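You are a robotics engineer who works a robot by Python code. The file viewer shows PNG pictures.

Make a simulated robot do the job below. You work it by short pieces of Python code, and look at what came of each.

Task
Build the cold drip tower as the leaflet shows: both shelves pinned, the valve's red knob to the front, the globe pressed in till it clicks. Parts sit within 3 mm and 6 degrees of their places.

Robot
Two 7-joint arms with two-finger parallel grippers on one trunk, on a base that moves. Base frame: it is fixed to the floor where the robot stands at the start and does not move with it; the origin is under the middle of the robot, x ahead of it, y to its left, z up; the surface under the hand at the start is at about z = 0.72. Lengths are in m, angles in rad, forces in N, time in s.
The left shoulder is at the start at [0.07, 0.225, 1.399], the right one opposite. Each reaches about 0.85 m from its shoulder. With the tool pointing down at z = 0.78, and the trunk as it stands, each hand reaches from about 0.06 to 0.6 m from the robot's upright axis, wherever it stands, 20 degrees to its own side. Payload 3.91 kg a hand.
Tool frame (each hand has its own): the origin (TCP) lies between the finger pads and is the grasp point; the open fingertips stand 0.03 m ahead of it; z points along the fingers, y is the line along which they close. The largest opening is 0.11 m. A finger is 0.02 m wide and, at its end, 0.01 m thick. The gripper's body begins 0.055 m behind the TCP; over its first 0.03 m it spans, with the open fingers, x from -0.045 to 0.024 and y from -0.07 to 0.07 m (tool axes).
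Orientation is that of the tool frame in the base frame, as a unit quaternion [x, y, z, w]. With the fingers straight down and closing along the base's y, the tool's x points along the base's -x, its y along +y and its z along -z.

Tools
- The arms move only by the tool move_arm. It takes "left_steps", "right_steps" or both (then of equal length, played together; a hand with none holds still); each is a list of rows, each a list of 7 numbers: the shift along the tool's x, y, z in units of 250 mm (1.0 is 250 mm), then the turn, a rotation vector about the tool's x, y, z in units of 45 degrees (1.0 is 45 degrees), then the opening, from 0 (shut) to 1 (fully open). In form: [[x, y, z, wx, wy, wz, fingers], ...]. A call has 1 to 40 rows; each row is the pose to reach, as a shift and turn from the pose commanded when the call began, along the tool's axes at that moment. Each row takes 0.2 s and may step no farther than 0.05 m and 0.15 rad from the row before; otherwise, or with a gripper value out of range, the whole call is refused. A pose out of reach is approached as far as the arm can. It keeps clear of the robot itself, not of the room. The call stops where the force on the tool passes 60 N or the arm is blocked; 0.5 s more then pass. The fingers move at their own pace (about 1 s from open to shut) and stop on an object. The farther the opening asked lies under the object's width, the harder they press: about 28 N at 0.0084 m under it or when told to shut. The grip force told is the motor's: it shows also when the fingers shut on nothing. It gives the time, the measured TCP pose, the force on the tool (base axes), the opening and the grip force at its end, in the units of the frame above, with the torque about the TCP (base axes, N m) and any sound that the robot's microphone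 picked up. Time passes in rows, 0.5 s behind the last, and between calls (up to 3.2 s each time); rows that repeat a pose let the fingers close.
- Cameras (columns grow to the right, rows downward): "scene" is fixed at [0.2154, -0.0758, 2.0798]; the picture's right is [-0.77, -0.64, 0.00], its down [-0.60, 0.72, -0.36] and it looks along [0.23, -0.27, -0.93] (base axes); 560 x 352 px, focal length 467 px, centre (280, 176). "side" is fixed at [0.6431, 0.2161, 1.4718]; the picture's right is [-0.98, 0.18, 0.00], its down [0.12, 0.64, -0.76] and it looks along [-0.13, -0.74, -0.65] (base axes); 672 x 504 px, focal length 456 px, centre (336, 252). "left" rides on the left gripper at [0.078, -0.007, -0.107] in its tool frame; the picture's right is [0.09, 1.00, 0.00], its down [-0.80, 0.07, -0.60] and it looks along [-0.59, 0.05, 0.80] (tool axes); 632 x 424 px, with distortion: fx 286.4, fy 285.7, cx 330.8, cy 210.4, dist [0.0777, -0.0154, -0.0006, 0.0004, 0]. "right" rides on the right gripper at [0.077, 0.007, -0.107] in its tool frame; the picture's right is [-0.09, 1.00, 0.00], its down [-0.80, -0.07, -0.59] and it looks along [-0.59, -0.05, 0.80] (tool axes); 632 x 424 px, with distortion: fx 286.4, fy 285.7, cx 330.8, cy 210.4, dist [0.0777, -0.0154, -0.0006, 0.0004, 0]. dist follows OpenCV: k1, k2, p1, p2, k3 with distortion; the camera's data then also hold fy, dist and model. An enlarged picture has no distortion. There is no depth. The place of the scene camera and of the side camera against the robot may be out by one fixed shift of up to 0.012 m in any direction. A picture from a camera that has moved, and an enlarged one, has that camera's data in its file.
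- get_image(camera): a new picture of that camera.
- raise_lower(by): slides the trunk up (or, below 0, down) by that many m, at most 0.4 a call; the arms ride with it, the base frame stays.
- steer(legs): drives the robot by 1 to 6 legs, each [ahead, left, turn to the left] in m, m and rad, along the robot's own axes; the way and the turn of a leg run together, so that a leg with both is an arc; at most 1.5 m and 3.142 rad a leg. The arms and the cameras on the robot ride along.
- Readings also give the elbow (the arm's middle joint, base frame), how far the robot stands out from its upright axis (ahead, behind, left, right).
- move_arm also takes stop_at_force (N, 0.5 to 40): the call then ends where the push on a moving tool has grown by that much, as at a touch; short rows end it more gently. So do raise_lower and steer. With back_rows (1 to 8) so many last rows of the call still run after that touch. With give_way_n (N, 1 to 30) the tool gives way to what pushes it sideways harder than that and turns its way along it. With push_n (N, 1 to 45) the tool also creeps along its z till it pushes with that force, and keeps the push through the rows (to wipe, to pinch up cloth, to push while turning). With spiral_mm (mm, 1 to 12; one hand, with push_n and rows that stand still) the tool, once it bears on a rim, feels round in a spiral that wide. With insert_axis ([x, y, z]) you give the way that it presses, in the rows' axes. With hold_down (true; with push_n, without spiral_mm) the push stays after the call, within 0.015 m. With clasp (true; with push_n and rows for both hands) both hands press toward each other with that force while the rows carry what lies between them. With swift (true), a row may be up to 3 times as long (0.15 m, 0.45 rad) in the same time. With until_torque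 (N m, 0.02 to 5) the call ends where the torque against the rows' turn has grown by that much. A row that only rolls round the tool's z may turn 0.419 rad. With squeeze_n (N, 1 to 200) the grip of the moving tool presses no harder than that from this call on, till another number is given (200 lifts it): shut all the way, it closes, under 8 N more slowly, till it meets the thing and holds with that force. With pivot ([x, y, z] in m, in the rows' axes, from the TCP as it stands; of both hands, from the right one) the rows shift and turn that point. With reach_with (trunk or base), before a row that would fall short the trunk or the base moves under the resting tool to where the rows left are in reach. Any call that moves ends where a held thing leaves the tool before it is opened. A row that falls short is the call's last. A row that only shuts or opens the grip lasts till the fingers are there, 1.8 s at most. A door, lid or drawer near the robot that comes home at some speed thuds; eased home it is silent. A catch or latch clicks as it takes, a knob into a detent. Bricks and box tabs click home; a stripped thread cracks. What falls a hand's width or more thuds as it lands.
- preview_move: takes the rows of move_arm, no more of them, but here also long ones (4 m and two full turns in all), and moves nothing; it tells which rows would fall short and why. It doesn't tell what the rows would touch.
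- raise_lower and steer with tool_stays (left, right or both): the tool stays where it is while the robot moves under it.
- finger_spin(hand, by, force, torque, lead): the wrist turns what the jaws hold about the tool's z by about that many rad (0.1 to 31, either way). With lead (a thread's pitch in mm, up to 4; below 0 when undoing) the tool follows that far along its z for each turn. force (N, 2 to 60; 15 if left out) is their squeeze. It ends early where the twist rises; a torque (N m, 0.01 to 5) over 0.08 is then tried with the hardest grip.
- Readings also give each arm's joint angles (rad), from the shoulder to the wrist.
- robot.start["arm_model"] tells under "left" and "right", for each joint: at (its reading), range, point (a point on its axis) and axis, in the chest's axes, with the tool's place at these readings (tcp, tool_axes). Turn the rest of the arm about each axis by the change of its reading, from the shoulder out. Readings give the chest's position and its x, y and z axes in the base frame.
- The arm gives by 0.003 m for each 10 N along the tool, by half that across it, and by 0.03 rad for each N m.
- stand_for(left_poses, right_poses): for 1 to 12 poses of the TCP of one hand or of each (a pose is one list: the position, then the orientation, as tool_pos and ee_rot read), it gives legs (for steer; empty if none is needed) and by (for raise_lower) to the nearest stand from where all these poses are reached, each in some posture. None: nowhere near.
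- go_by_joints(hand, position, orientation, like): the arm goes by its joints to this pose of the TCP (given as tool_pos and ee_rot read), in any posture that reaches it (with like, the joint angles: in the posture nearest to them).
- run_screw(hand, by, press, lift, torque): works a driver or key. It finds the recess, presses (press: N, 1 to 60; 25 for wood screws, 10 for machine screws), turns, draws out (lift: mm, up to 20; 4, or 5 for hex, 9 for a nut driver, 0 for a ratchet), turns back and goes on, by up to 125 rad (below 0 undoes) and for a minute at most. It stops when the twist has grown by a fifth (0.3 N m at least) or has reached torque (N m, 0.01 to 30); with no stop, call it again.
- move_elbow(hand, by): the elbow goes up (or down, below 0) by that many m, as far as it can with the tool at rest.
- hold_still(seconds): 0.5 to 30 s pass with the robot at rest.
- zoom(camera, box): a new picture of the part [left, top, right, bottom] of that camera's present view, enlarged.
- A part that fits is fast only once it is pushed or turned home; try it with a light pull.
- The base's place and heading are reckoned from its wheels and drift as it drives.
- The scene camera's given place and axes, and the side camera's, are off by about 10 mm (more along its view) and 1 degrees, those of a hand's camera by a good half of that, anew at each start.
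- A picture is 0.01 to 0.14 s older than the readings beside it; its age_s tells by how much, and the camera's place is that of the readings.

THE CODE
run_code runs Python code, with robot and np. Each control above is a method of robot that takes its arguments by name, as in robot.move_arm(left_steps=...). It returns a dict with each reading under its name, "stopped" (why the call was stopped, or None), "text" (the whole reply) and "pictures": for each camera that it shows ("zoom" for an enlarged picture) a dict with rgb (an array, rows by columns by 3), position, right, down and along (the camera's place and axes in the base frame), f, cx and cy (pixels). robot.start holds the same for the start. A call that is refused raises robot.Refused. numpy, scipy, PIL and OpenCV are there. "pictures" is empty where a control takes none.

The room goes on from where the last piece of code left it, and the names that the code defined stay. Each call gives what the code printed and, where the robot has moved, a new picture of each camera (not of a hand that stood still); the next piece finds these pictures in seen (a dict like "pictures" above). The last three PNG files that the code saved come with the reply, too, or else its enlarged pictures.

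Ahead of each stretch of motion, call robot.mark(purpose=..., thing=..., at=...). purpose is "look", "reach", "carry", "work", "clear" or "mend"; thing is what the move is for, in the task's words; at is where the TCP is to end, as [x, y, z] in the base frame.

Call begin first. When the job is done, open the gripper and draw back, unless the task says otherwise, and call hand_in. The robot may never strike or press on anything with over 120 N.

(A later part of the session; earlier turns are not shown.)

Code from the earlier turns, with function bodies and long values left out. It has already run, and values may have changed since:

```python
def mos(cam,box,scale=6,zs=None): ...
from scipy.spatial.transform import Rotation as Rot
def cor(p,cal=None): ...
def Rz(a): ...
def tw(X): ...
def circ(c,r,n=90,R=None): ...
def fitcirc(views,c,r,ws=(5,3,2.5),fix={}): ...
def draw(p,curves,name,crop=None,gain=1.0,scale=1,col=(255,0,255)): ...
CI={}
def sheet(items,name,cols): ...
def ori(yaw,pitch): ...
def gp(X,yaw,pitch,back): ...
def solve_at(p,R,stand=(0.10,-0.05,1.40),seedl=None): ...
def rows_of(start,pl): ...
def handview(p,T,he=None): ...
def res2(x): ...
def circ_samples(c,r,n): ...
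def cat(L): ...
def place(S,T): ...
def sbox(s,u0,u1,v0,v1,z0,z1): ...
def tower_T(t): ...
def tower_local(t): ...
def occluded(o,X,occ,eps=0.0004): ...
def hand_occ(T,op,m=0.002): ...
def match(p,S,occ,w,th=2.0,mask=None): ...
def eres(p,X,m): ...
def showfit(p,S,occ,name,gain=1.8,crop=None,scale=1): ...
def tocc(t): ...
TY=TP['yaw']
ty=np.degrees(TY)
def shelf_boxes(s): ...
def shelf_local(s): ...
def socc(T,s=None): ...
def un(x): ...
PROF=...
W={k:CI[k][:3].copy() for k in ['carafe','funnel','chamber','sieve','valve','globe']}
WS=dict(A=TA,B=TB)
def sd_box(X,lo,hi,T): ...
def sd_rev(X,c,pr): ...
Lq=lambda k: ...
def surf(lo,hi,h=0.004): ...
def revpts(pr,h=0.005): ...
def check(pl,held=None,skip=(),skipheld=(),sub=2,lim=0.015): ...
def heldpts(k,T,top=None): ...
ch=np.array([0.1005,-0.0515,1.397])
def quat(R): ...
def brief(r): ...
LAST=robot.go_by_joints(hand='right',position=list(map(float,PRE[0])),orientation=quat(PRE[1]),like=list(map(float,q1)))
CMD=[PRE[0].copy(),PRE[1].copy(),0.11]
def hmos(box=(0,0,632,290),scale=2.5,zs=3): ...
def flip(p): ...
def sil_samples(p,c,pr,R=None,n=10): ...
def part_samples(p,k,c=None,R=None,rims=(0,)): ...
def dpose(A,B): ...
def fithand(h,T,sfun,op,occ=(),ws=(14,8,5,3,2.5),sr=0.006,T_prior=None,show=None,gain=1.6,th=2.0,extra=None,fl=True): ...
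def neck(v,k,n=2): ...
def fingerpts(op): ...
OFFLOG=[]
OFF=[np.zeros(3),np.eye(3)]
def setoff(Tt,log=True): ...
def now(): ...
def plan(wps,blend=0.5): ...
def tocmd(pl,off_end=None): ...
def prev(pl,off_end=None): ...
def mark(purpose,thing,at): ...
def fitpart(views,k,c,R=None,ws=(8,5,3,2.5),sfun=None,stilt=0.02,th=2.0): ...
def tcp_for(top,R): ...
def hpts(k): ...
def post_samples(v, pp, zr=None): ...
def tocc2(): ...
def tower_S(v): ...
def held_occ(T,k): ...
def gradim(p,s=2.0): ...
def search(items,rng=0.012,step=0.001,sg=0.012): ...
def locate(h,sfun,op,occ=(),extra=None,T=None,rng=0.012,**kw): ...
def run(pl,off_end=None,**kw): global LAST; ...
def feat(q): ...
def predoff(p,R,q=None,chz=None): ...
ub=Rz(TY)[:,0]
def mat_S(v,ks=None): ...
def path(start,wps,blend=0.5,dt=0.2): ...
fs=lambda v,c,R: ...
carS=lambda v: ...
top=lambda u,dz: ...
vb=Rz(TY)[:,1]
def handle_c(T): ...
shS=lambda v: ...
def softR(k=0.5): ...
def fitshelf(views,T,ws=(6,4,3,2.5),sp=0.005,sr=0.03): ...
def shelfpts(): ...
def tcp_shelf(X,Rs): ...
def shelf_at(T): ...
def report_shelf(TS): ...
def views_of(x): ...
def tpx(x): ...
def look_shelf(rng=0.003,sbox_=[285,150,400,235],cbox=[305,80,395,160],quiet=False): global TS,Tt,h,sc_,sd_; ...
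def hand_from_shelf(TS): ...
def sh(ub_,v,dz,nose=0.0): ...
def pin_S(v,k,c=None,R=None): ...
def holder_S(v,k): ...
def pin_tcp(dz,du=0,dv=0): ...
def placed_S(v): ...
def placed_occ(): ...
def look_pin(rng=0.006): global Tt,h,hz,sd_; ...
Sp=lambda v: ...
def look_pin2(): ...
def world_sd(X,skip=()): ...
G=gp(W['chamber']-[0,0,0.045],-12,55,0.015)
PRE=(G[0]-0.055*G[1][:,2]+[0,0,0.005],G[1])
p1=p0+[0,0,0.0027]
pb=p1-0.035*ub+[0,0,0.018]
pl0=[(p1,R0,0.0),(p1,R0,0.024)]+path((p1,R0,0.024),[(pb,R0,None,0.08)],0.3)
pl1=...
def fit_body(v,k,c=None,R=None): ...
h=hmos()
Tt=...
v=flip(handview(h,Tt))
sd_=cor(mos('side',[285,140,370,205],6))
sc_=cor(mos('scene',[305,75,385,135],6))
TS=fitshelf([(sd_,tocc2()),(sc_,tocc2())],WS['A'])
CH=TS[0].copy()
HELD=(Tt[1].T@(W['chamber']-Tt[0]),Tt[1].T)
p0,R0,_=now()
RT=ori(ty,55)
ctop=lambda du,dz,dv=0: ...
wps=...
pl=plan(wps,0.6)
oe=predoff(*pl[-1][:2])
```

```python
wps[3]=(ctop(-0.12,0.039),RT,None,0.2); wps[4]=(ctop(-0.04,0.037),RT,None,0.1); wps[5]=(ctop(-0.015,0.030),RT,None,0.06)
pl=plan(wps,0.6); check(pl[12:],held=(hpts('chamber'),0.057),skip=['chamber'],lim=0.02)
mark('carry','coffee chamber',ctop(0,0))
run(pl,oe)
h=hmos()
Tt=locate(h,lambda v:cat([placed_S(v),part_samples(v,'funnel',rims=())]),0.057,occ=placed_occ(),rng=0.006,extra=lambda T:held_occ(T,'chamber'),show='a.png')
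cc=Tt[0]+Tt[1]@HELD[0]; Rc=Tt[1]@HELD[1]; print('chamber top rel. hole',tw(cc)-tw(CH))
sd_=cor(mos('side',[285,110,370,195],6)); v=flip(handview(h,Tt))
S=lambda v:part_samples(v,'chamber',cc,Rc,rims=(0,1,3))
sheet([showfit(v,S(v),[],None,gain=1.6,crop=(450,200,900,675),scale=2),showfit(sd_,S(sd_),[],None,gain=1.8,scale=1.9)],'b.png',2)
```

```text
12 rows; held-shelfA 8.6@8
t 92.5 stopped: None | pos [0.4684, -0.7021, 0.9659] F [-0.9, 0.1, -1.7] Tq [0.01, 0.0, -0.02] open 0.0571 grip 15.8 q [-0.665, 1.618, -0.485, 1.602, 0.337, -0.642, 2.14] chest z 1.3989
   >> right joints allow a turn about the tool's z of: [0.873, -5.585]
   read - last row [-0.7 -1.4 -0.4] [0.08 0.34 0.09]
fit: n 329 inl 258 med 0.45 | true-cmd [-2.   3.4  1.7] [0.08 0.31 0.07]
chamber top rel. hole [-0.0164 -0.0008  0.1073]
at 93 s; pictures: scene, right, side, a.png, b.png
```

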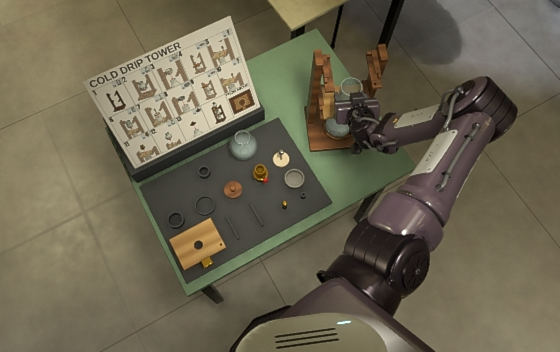

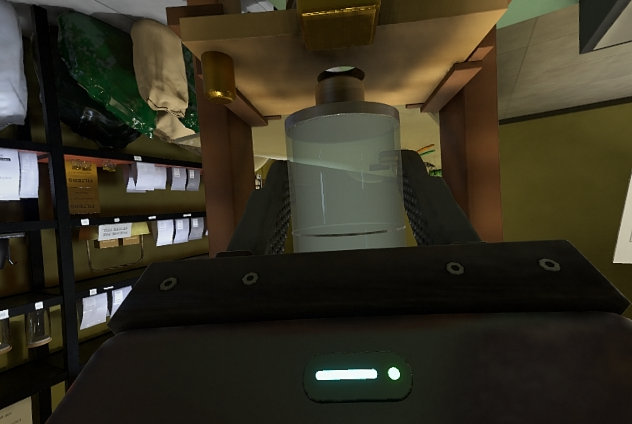

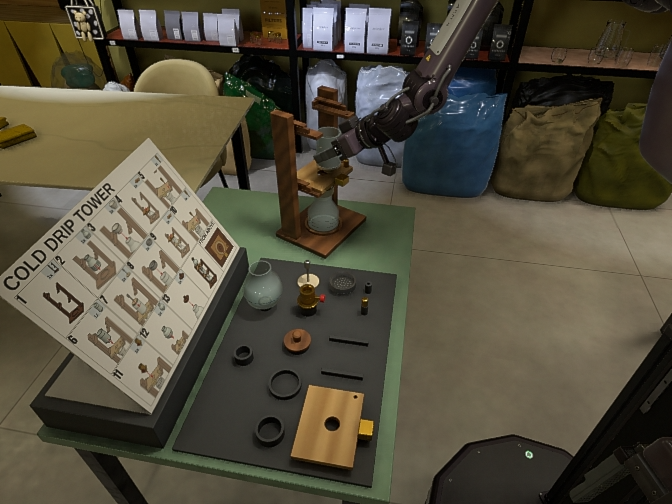

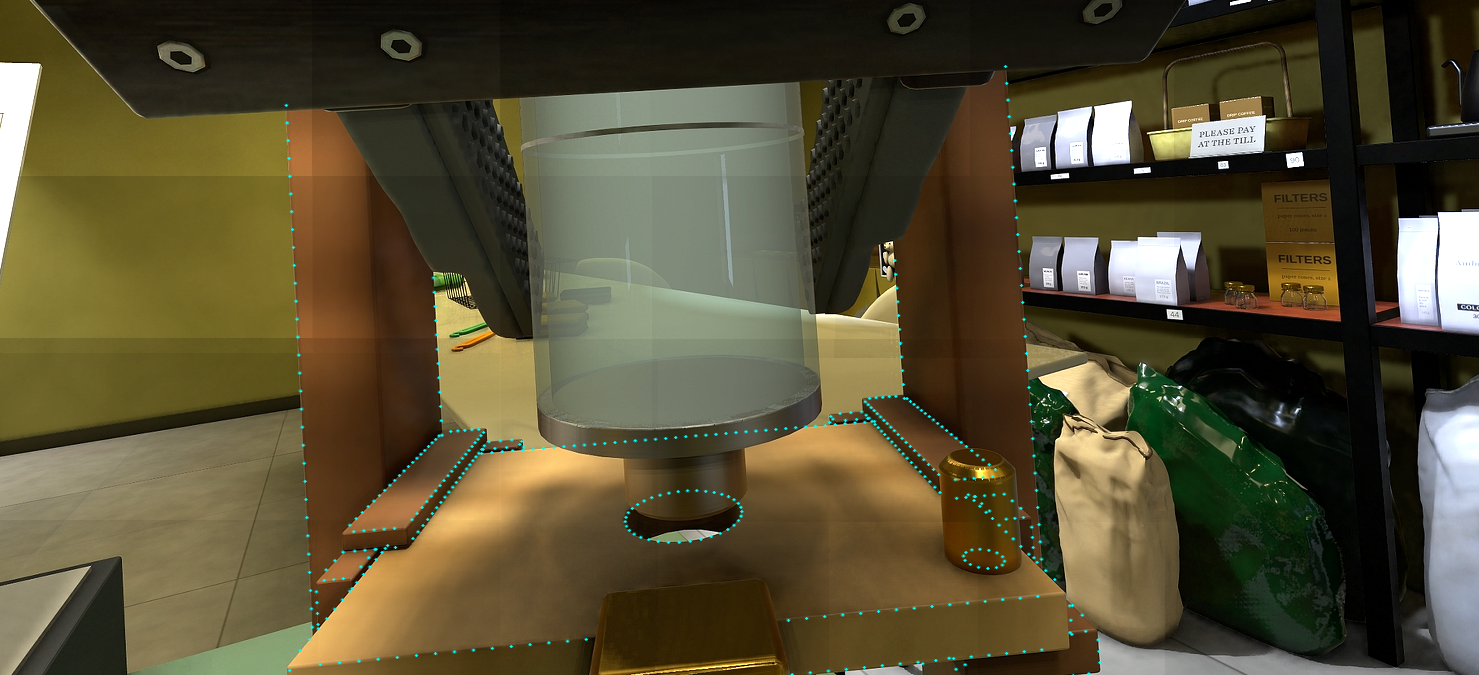

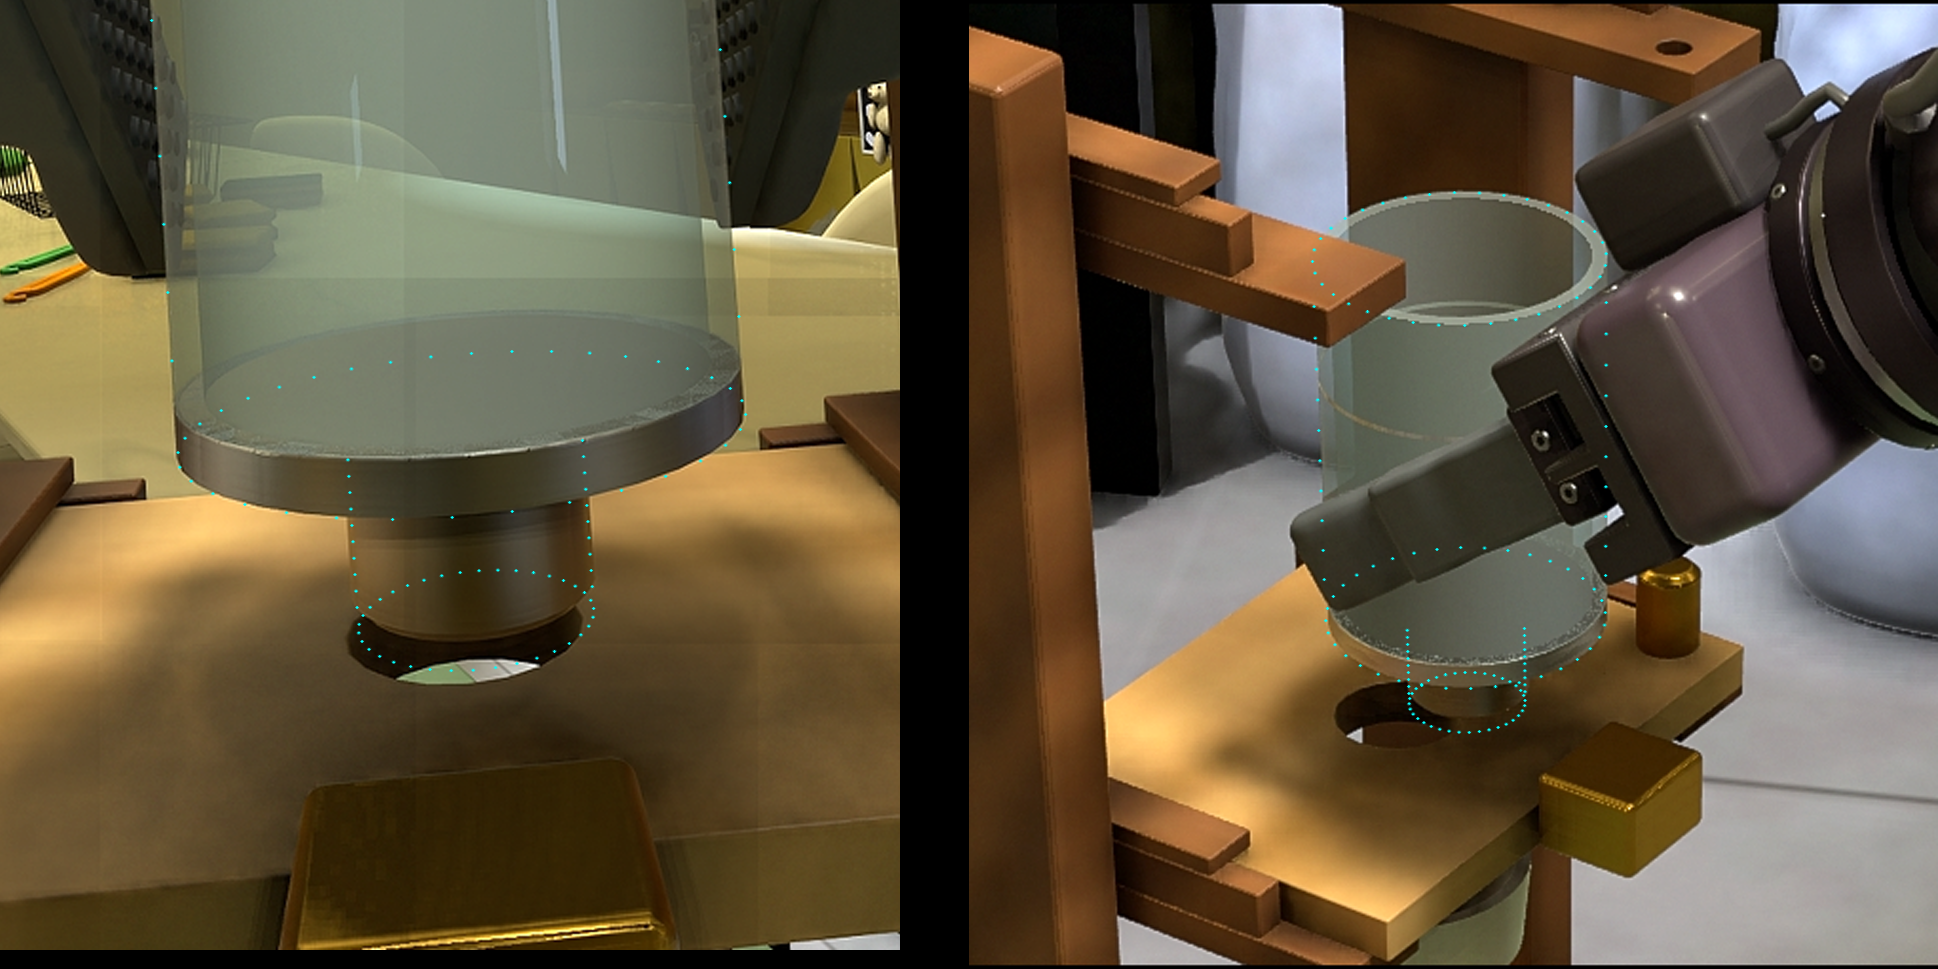

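```python
PROF['chamber']=[(0.0286,0),(0.0286,-0.079),(0.0121,-0.0795),(0.0121,-0.0965)]
setoff(Tt)
pl=plan([(ctop(0.0002,0.0245,0.0001),RT,None,0.025),(ctop(0.0002,0.017,0.0001),RT,None,0.015),(ctop(0.0002,-0.003,0.0001),RT,None,0.018)],0.3)
check(pl[:5],held=(hpts('chamber'),0.057),skip=['chamber'])
run(pl,softR(),stop_at_force=4)
h=hmos()
Tt=locate(h,lambda v:cat([placed_S(v),part_samples(v,'funnel',rims=())]),0.057,occ=placed_occ(),rng=0.003,extra=lambda T:held_occ(T,'chamber'),show='a.png')
cc=Tt[0]+Tt[1]@HELD[0]; Rc=Tt[1]@HELD[1]; print('chamber top rel. hole',tw(cc)-tw(CH))
```

```text
5 rows; held-shelfA 4.5@4 | body-tower 12.2@3
t 95.4 stopped: None | pos [0.4823, -0.7122, 0.9373] F [-0.2, 0.1, 1.0] Tq [-0.01, 0.05, 0.01] open 0.0571 grip 16.4 q [-0.513, 1.363, -0.44, 1.449, 0.302, -0.545, 1.885] chest z 1.3987
   >> right joints allow a turn about the tool's z of: [5.411, -5.061]
   read - last row [ 0.7 -0.4  2.4] [-0.08 -0.14  0.02]
fit: n 317 inl 262 med 0.48 | true-cmd [-1.6  3.6  4.7] [0.1  0.03 0.07]
chamber top rel. hole [0.0002 0.0004 0.0791]
at 95 s; pictures: scene, right, side, a.png
```

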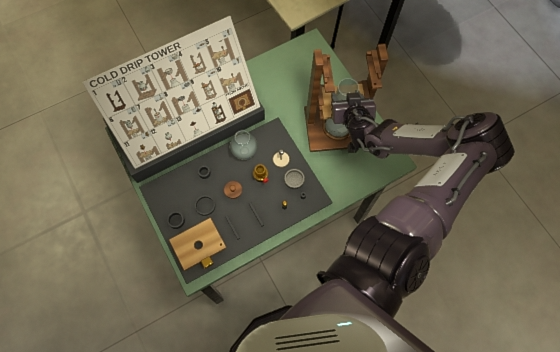

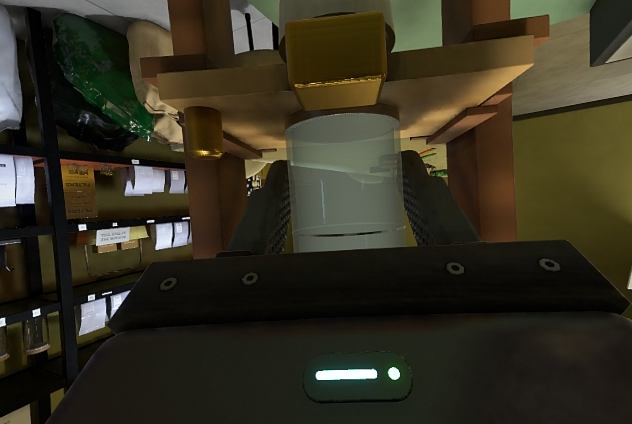

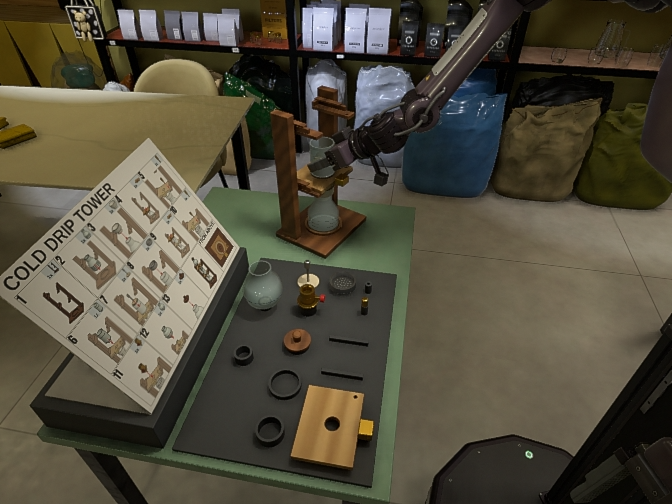

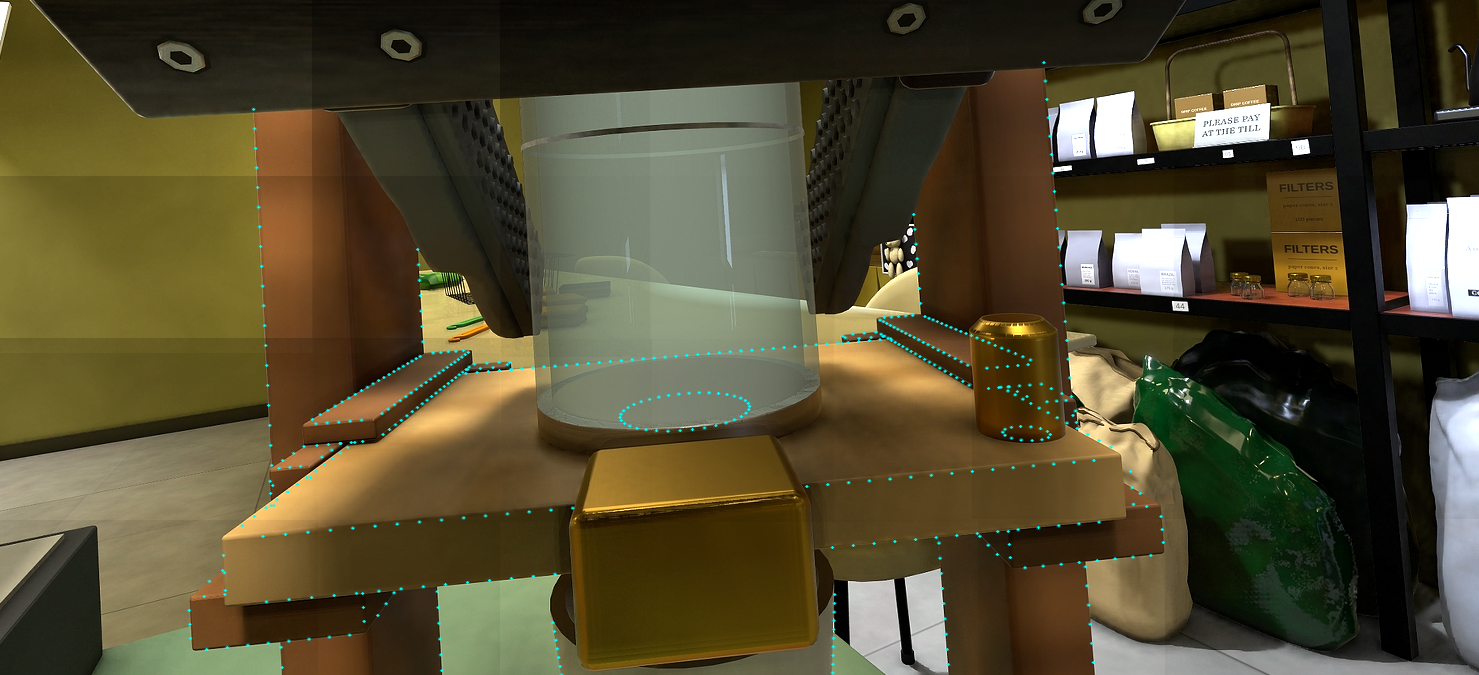

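```python
W['chamber']=cc.copy(); OFF[0]=np.array([-0.0016,0.0036,0.0030]); OFF[1]=np.eye(3)
OFFLOG.append(dict(p=Tt[0],R=Tt[1],off=OFF[0].copy(),offR=np.eye(3),q=np.array(LAST['right_joint angles']),ch=ch))
def fingerpts(op): return np.vstack([surf(*sbox(s,-0.01,0.01,op/2,op/2+t,a,b)) for s in(1,-1) for t,a,b in [(0.010,0.005,0.03),(0.015,-0.055,0.005)]])
YF=28
G=gp(W['filter']-[0,0,0.011],YF,0,0.030); PRE=(G[0]+[0,0,0.035],G[1])
p0,R0,_=now(); p1=p0+[0,0,0.001]; pb=p1-0.065*ub+[0,0,0.012]
pl0=[(p1,R0,0.066)]+path((p1,R0,0.066),[(pb,R0,None,0.10)],0.3); check(pl0)
pl1=path((pb,R0,0.066),[([0.42,-0.60,0.955],ori(-33,44),0.03,0.15),([0.49,-0.515,0.93],ori(0,20),None,0.18),(PRE[0]+[-0.01,0,0.02],ori(YF-4,2),None,0.15),(PRE[0],PRE[1],None,0.1)],0.6); check(pl1,lim=0.03)
check([(*G,0.03)],lim=0.03)
Ef=lambda du,dz:gp(W['chamber']+du*ub+[0,0,-0.008-0.011+dz],YF,0,0.030)
pl2=path((*G,0.0),[(G[0]+[0,0,0.05],G[1],None,0.1),([0.45,-0.57,1.06],G[1],None,0.2),(*Ef(-0.12,0.084),None,0.2),(*Ef(0,0.084),None,0.12),(*Ef(0,0),None,0.1)],0.5)
check(pl2,held=(heldpts('filter',G),0.0136),skip=['filter','chamber'],lim=0.025)
print(robot.preview_move(right_steps=rows_of(CMD,tocmd((pl0+pl1)[::2]+pl2[::2]+[pl2[-1]])))['text'], len((pl0+pl1)[::2]))
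for a in (Ef(-0.12,0.084),Ef(0,0.084),Ef(0,0)):
    for cz in (1.398,1.44):
        print(cz,*solve_at(*a,stand=(0.1005,-0.0515,cz),seedl=[[0.0,1.6,-0.8,1.2,-0.8,0,1.0]])[0])
```

```text
6 rows; finger-chamber 4.3@1 | finger-pin1 7.8@2.5
17 rows; finger-shelfA 24.3@1 | finger-filter 25.4@16
1 rows; finger-filter 8.3@0
22 rows; held-table 4.7@0 | held-shelfA 5.0@21 | body-tower 10.7@21
every row is in reach 12
1.398 0.0 0.6 [ 0.03  1.97 -0.7   1.71 -0.86  0.31  1.18] [ 0.18 -0.56  1.5 ]
1.44 0.0 0.6 [-0.01  1.85 -0.68  1.64 -0.86  0.23  1.14] [ 0.18 -0.57  1.51]
1.398 0.0 0.03 [ 1.26  1.34 -1.4   0.84 -1.43  0.03  0.58] [ 0.25 -0.56  1.38]
1.44 0.0 0.1 [ 1.03  1.28 -1.2   0.76 -1.37  0.    0.54] [ 0.26 -0.56  1.39]
1.398 0.0 0.16 [ 0.9   1.19 -1.06  0.64 -1.31 -0.04  0.46] [ 0.27 -0.55  1.33]
1.44 0.0 0.21 [ 0.85  1.06 -0.96  0.41 -1.25 -0.09  0.32] [ 0.3  -0.53  1.34]
at 95 s; pictures: scene, side
```

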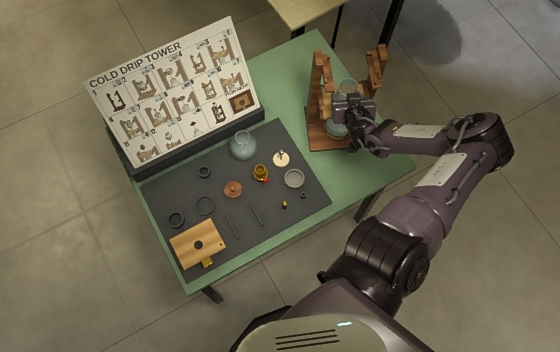

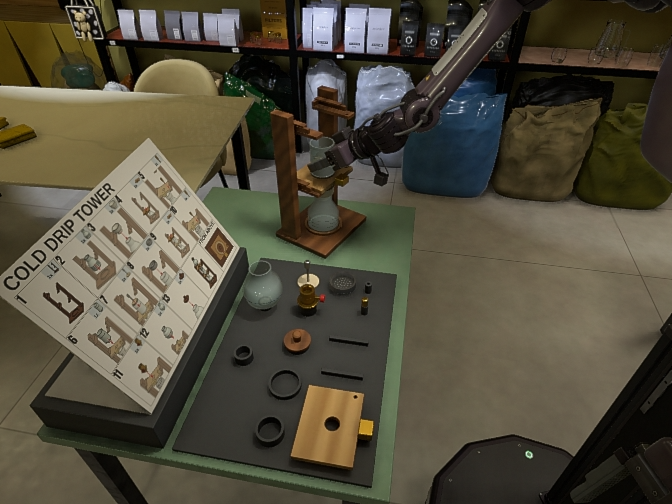

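```python
oe=predoff(*PRE)
mark('clear','coffee chamber',pb); run(pl0)
mark('reach','filter',G[0]); run(pl1,oe)
h=hmos()
def fil_S(v,c=None,R=None):
    c=W['filter'] if c is None else c; R=np.eye(3) if R is None else R
    return cat([sil_samples(v,c,[(0.0068,-0.002),(0.0068,-0.016)],R),sil_samples(v,c,[(0.003,-0.018),(0.003,-0.058)],R,n=16),place(circ_samples([0,0,-0.0605],0.0244,70),(c,R))])
Tt=locate(h,lambda v:cat([fil_S(v),part_samples(v,'valve'),circ_samples(CI['vfl'][:3],CI['vfl'][3],40),part_samples(v,'sieve')]),0.03,rng=0.007,show='a.png',gain=1.3)
sd_=cor(mos('side',[285,110,370,195],6)); sc_=cor(mos('scene',[305,60,385,130],6))
x,e=fitcirc([sc_,sd_],W['chamber'],0.0286,fix={3:0.0286},ws=(4,3,2)); print('chamber rim',tw(x[:3]),e)
sheet([draw(sd_,[circ(x[:3],x[3])],None,gain=1.8,scale=1.6),draw(sc_,[circ(x[:3],x[3])],None,gain=1.3,scale=1.6)],'b.png',2)
```

```text
predicted offset [-2.9  2.3  4.2] +- [1.7 1.6 1.5] q [ 0.6   0.85 -0.81  0.85 -1.12 -0.38  0.76]
t 98.1 stopped: None | pos [0.4361, -0.6661, 0.9483] F [-0.5, -0.1, -0.1] Tq [0.0, 0.01, 0.02] open 0.0659 grip 0.1 q [-0.74, 1.569, -0.506, 1.681, 0.508, -0.717, 2.026] chest z 1.3981
   >> right joints allow a turn about the tool's z of: [0.873, -5.061]
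   read - last row [ 0.4 -0.3  0.4] [0.2  0.01 0.11]
t 102.6 stopped: None | pos [0.5601, -0.5246, 0.8501] F [-1.0, -0.2, -0.8] Tq [0.0, 0.01, -0.02] open 0.0298 grip 0.2 q [0.545, 0.841, -0.695, 0.853, -1.136, -0.436, 0.707] chest z 1.3984
   >> right joints allow a turn about the tool's z of: [6.283, -4.538]
   read - last row [-0.5 -2.3  0.9] [-0.03  0.11 -0.09]
fit: n 208 inl 195 med 0.26 | true-cmd [-3.6  0.1  4.7] [ 0.01  0.1  -0.1 ]
chamber rim [0.0398 0.     0.977 ] 0.23908163150859865
at 103 s; pictures: scene, right, side, a.png, b.png
```

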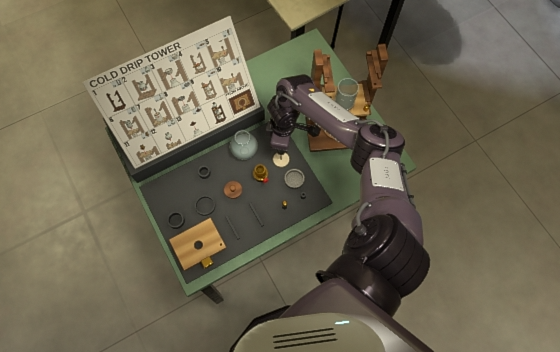

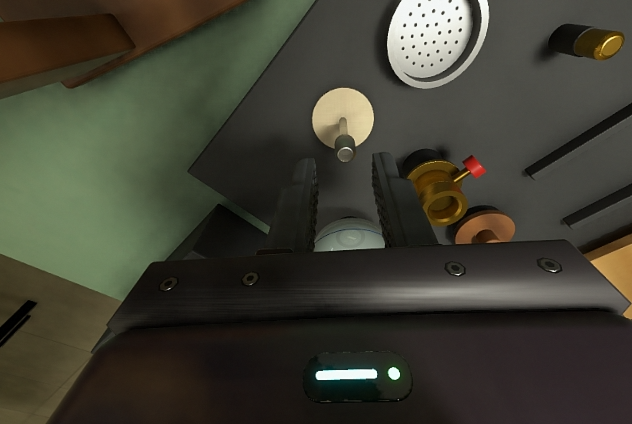

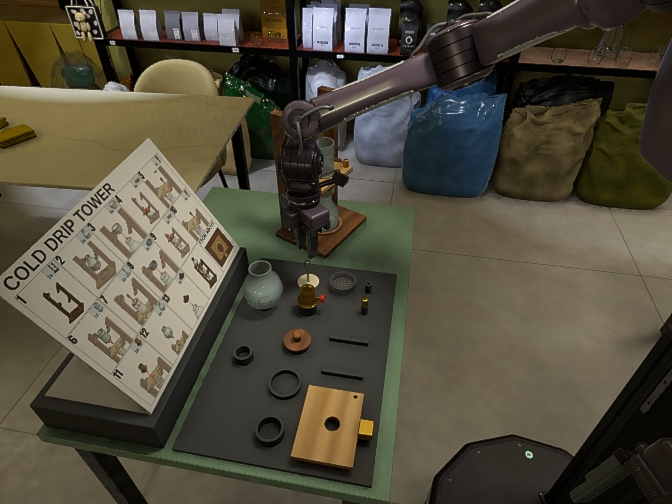

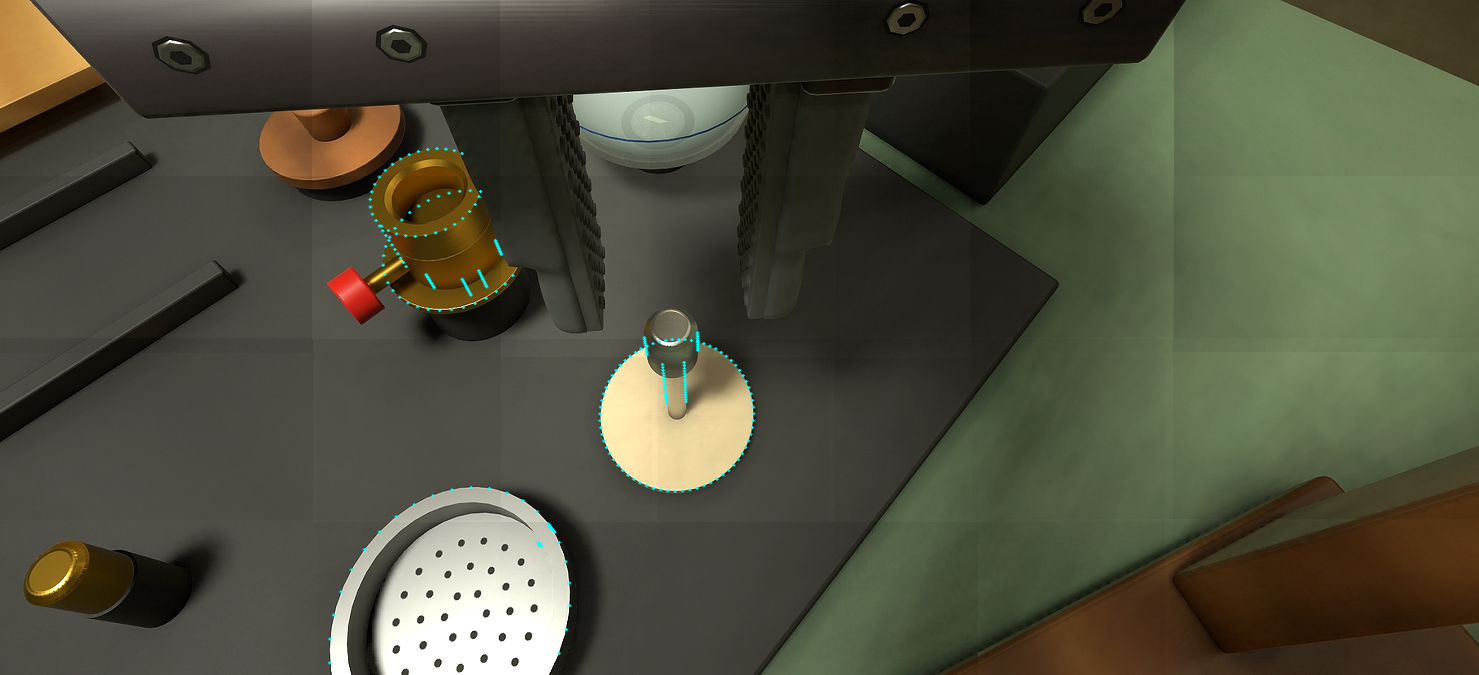

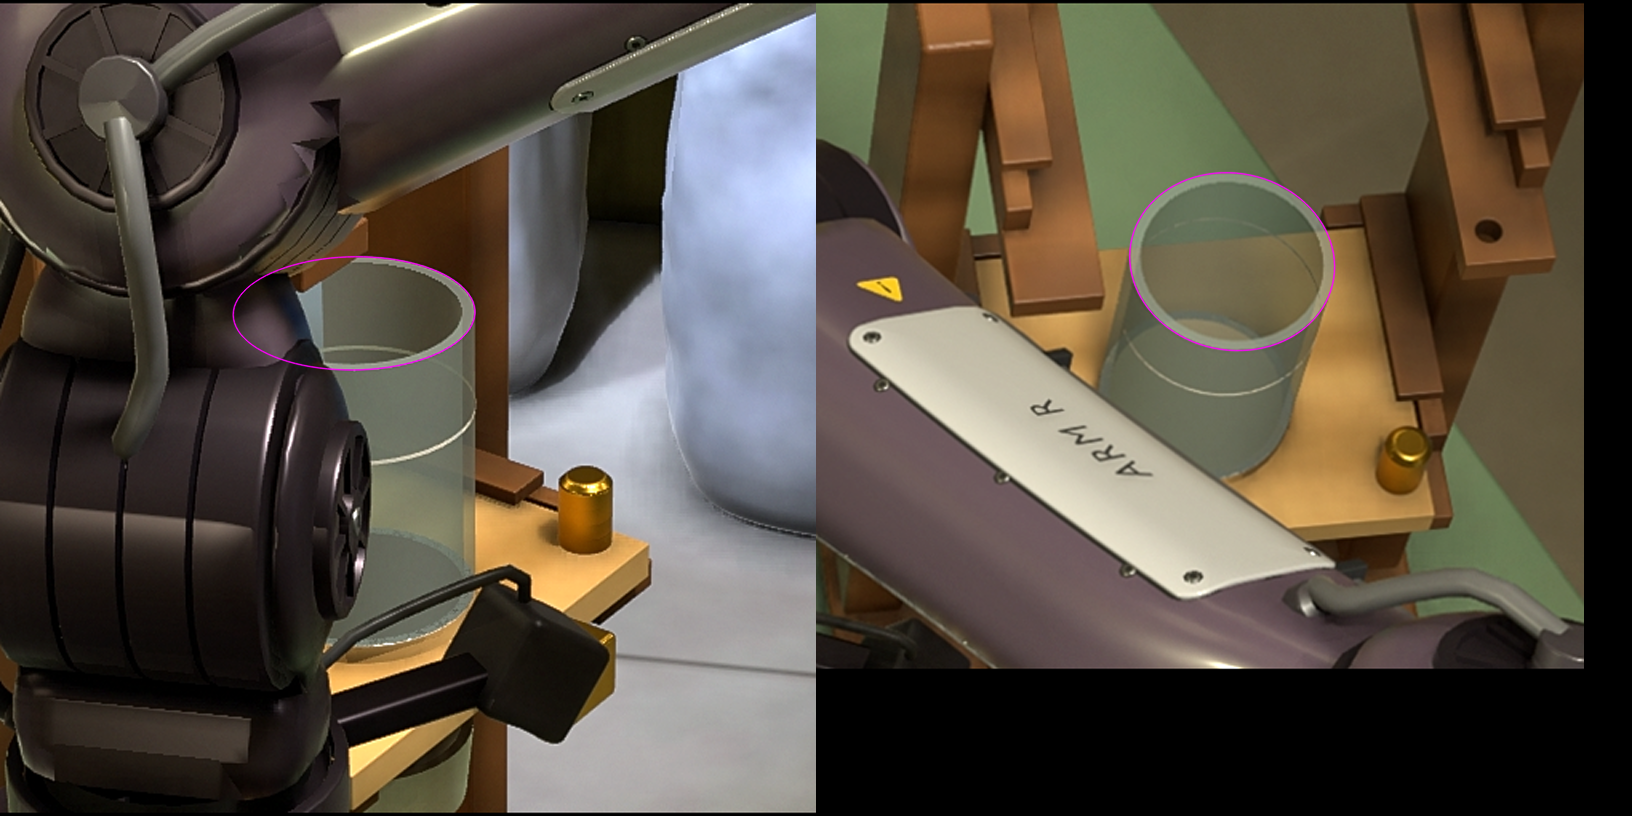

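```python
W['chamber']=x[:3].copy(); setoff(Tt)
pl=plan([(G[0]+[0,0,0.015],G[1],None,0.06),(G[0],G[1],None,0.04)],0.4); check(pl)
run(pl+[(G[0],G[1],0.0)],softR(),squeeze_n=20)
h=hmos()
Tt=locate(h,lambda v:cat([part_samples(v,'valve'),circ_samples(CI['vfl'][:3],CI['vfl'][3],40),part_samples(v,'sieve'),circ_samples(CI['lid'][:3],CI['lid'][3],40),circ_samples(CI['fdisc'][:3],CI['fdisc'][3],40)]),0.014,rng=0.003)
v=flip(handview(h,Tt)); sd_=cor(mos('side',[280,235,340,300],6))
cc,Rc=fitpart([(v,hand_occ(Tt,0.0136,0)),(sd_,hand_occ(Tt,0.0136,0))],'filter',W['filter'],sfun=fil_S,ws=(5,3,2.5))
HELD=(Tt[1].T@(cc-Tt[0]),Tt[1].T@Rc); print(HELD[0])
sheet([showfit(v,fil_S(v,cc,Rc),[],None,gain=1.4,crop=(480,150,880,600),scale=2),showfit(sd_,fil_S(sd_,cc,Rc),[],None,gain=1.6,scale=2.2)],'a.png',2)
```

```text
6 rows; finger-filter 8.2@2.5
t 105.6 stopped: None | pos [0.5627, -0.5239, 0.8139] F [0.3, -0.6, 1.7] Tq [0.01, -0.02, 0.01] open 0.0125 grip 17.7 q [0.59, 0.74, -0.742, 0.653, -1.037, -0.41, 0.586] chest z 1.3984
   >> right joints allow a turn about the tool's z of: [6.283, -4.538]
   read - last row [ 1.3 -3.7  0.1] [0.09 0.19 0.08]
fit: n 127 inl 111 med 0.24 | true-cmd [-1.  -0.1  3.9] [ 0.03  0.29 -0.1 ]
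part filter n 196 inl 184 shift mm [ 2.2 -0.1 -0.3] tilt deg [-0.22  0.26]
[0.0003 0.0002 0.0185]
at 106 s; pictures: scene, right, side, a.png
```

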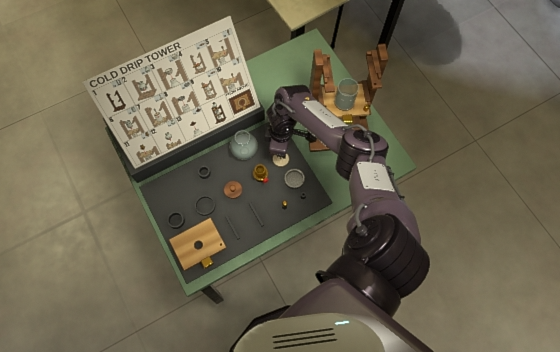

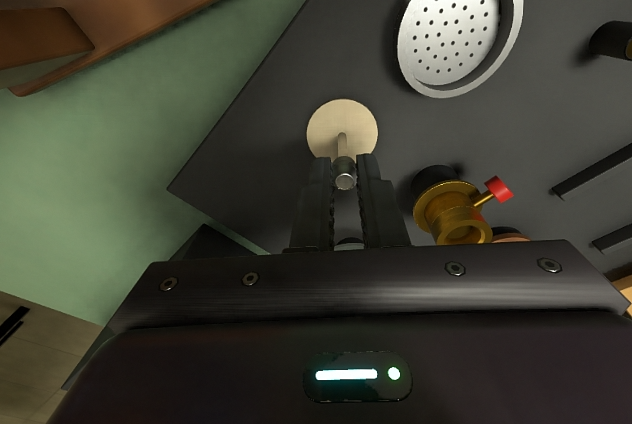

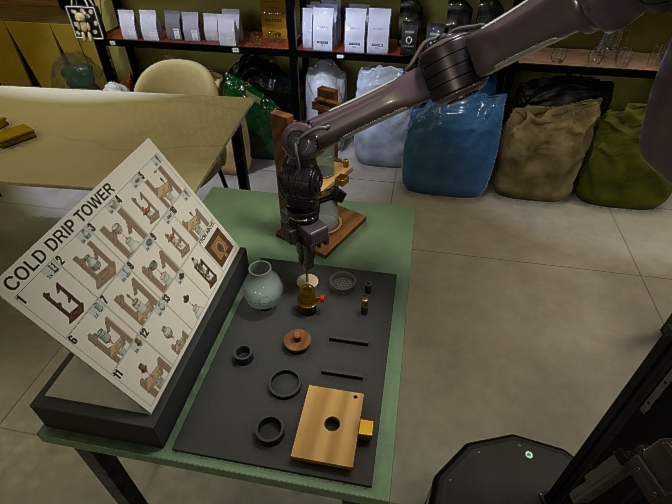

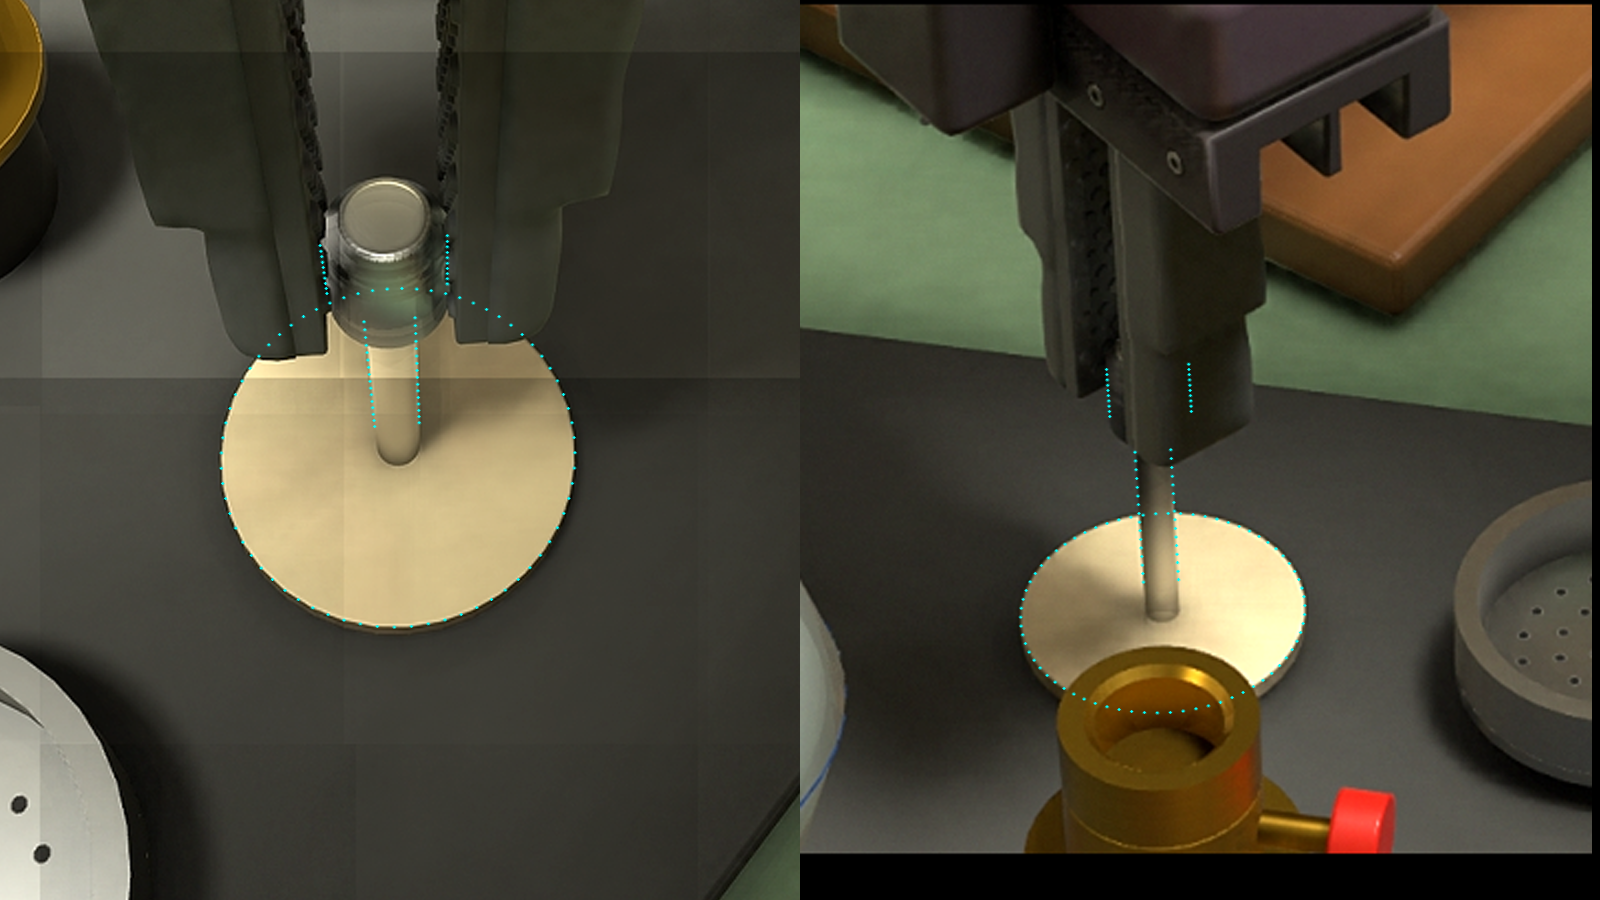

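```python
setoff(Tt); p0,R0,_=now(); RT=ori(YF,0)
def part_R(Rhint):
    # hand orientation near Rhint that puts the held part upright
    a=Rhint@HELD[1][:,2]; ax=np.cross(a,[0,0,1.]); return Rot.from_rotvec(ax).as_matrix()@Rhint
RT=part_R(RT)
ftop=lambda du,dz,dv=0:tcp_for(W['chamber']+du*ub+dv*vb+[0,0,-0.008+dz],RT)
wps=[(p0+[0,0,0.05],R0,None,0.1),(tcp_for([0.475,-0.555,1.02],RT),RT,None,0.2),(ftop(-0.115,0.088),RT,None,0.18),(ftop(-0.04,0.087),RT,None,0.12),(ftop(0,0.084),RT,None,0.07)]
pl=plan(wps,0.6); check(pl,held=(hpts('filter'),0.0136),skip=['filter'],lim=0.03); oe=predoff(*pl[-1][:2]); prev(pl,oe)
mark('carry','filter',ftop(0,0))
run(pl,oe)
h=hmos()
def chm_S(v): return cat([circ_samples(W['chamber'],0.0286,60),fit_body(v,'chamber')])
def part_occ(k):
    pr=np.array(PROF[k]); return [([-0.8*max(a[0],b[0])]*2+[b[1]],[0.8*max(a[0],b[0])]*2+[a[1]],(W[k],Rz(TY))) for a,b in zip(pr[:-1],pr[1:]) if a[1]-b[1]>0.002]
Tt=locate(h,lambda v:cat([placed_S(v),chm_S(v)]),0.014,occ=placed_occ(),rng=0.008,extra=lambda T:held_occ(T,'filter'),show='a.png')
```

```text
20 rows; held-table 3.6@0 | held-chamber 10.0@19 | held-sieve 27.0@1.5
predicted offset [-1.7  2.9  1.5] +- [1.9 1.8 1.7] q [ 1.12  1.32 -1.17  0.8  -1.47 -0.05  0.54]
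every row is in reach
t 110.4 stopped: None | pos [0.4924, -0.7215, 1.0712] F [-1.0, 0.2, -0.4] Tq [0.0, 0.0, -0.02] open 0.0128 grip 18.6 q [1.162, 1.34, -1.237, 0.819, -1.461, -0.017, 0.546] chest z 1.3973
   >> right joints allow a turn about the tool's z of: [2.443, -3.491]
   read - last row [ 1.4 -1.2  1.2] [ 0.01 -0.03  0.02]
fit: n 537 inl 410 med 0.55 | true-cmd [-0.7  2.6  1. ] [-0.24  0.   -0.02]
at 110 s; pictures: scene, right, side, a.png
```

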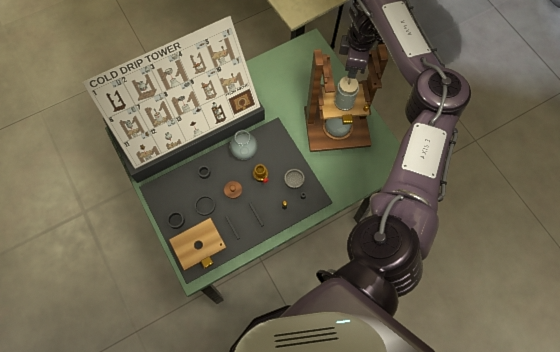

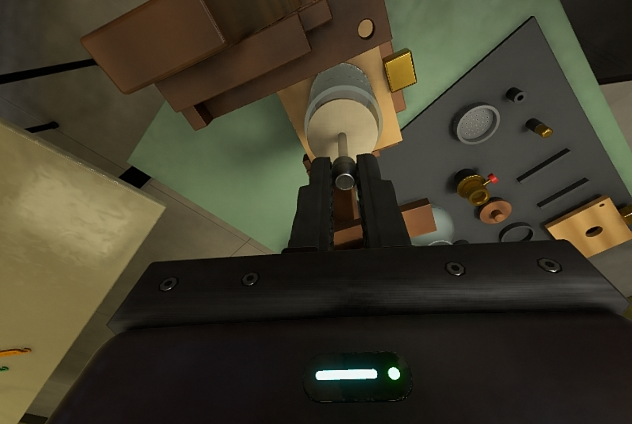

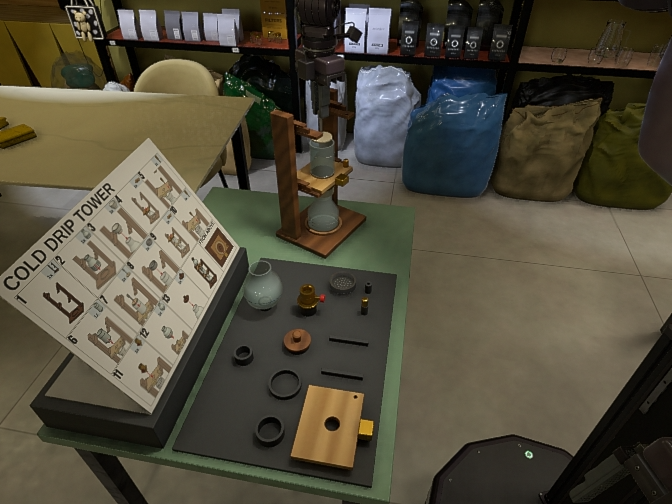

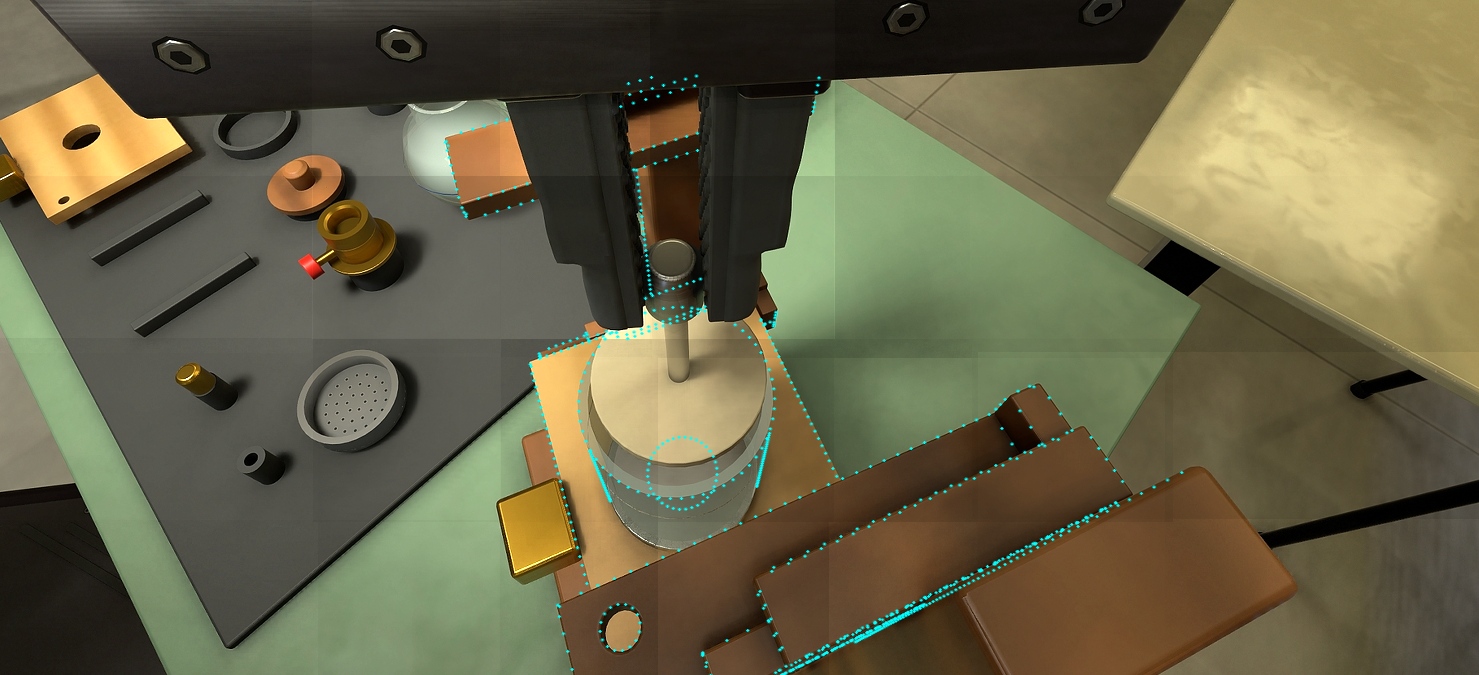

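```python
v=flip(handview(h,Tt)); sd_=cor(mos('side',[290,95,360,175],6)); sc_=cor(mos('scene',[320,55,380,125],6))
o=hand_occ(Tt,0.0136,0)+tocc2()
cc,Rc=fitpart([(v,o),(sd_,o),(sc_,o)],'filter',Tt[0]+Tt[1]@HELD[0],Tt[1]@HELD[1],sfun=fil_S,ws=(5,3,2.5))
print('disc bottom rel. rim',(tw(cc-0.066*Rc[:,2])-tw(W['chamber']))*1000,'top',(tw(cc)-tw(W['chamber']))*1000)
S=lambda v:cat([fil_S(v,cc,Rc),circ_samples(W['chamber'],0.0286,60)])
sheet([showfit(v,S(v),[],None,gain=1.4,crop=(540,220,820,560),scale=2.4),showfit(sd_,S(sd_),[],None,gain=1.6,scale=1.7),showfit(sc_,S(sc_),[],None,gain=1.3,scale=1.9)],'a.png',3)
```

```text
part filter n 260 inl 244 shift mm [ 0.3  0.  -0.4] tilt deg [0.   0.29]
disc bottom rel. rim [1.2143 0.3227 9.1479] top [ 1.2585  0.7519 75.1465]
at 110 s; pictures: none, as the robot has not moved
```

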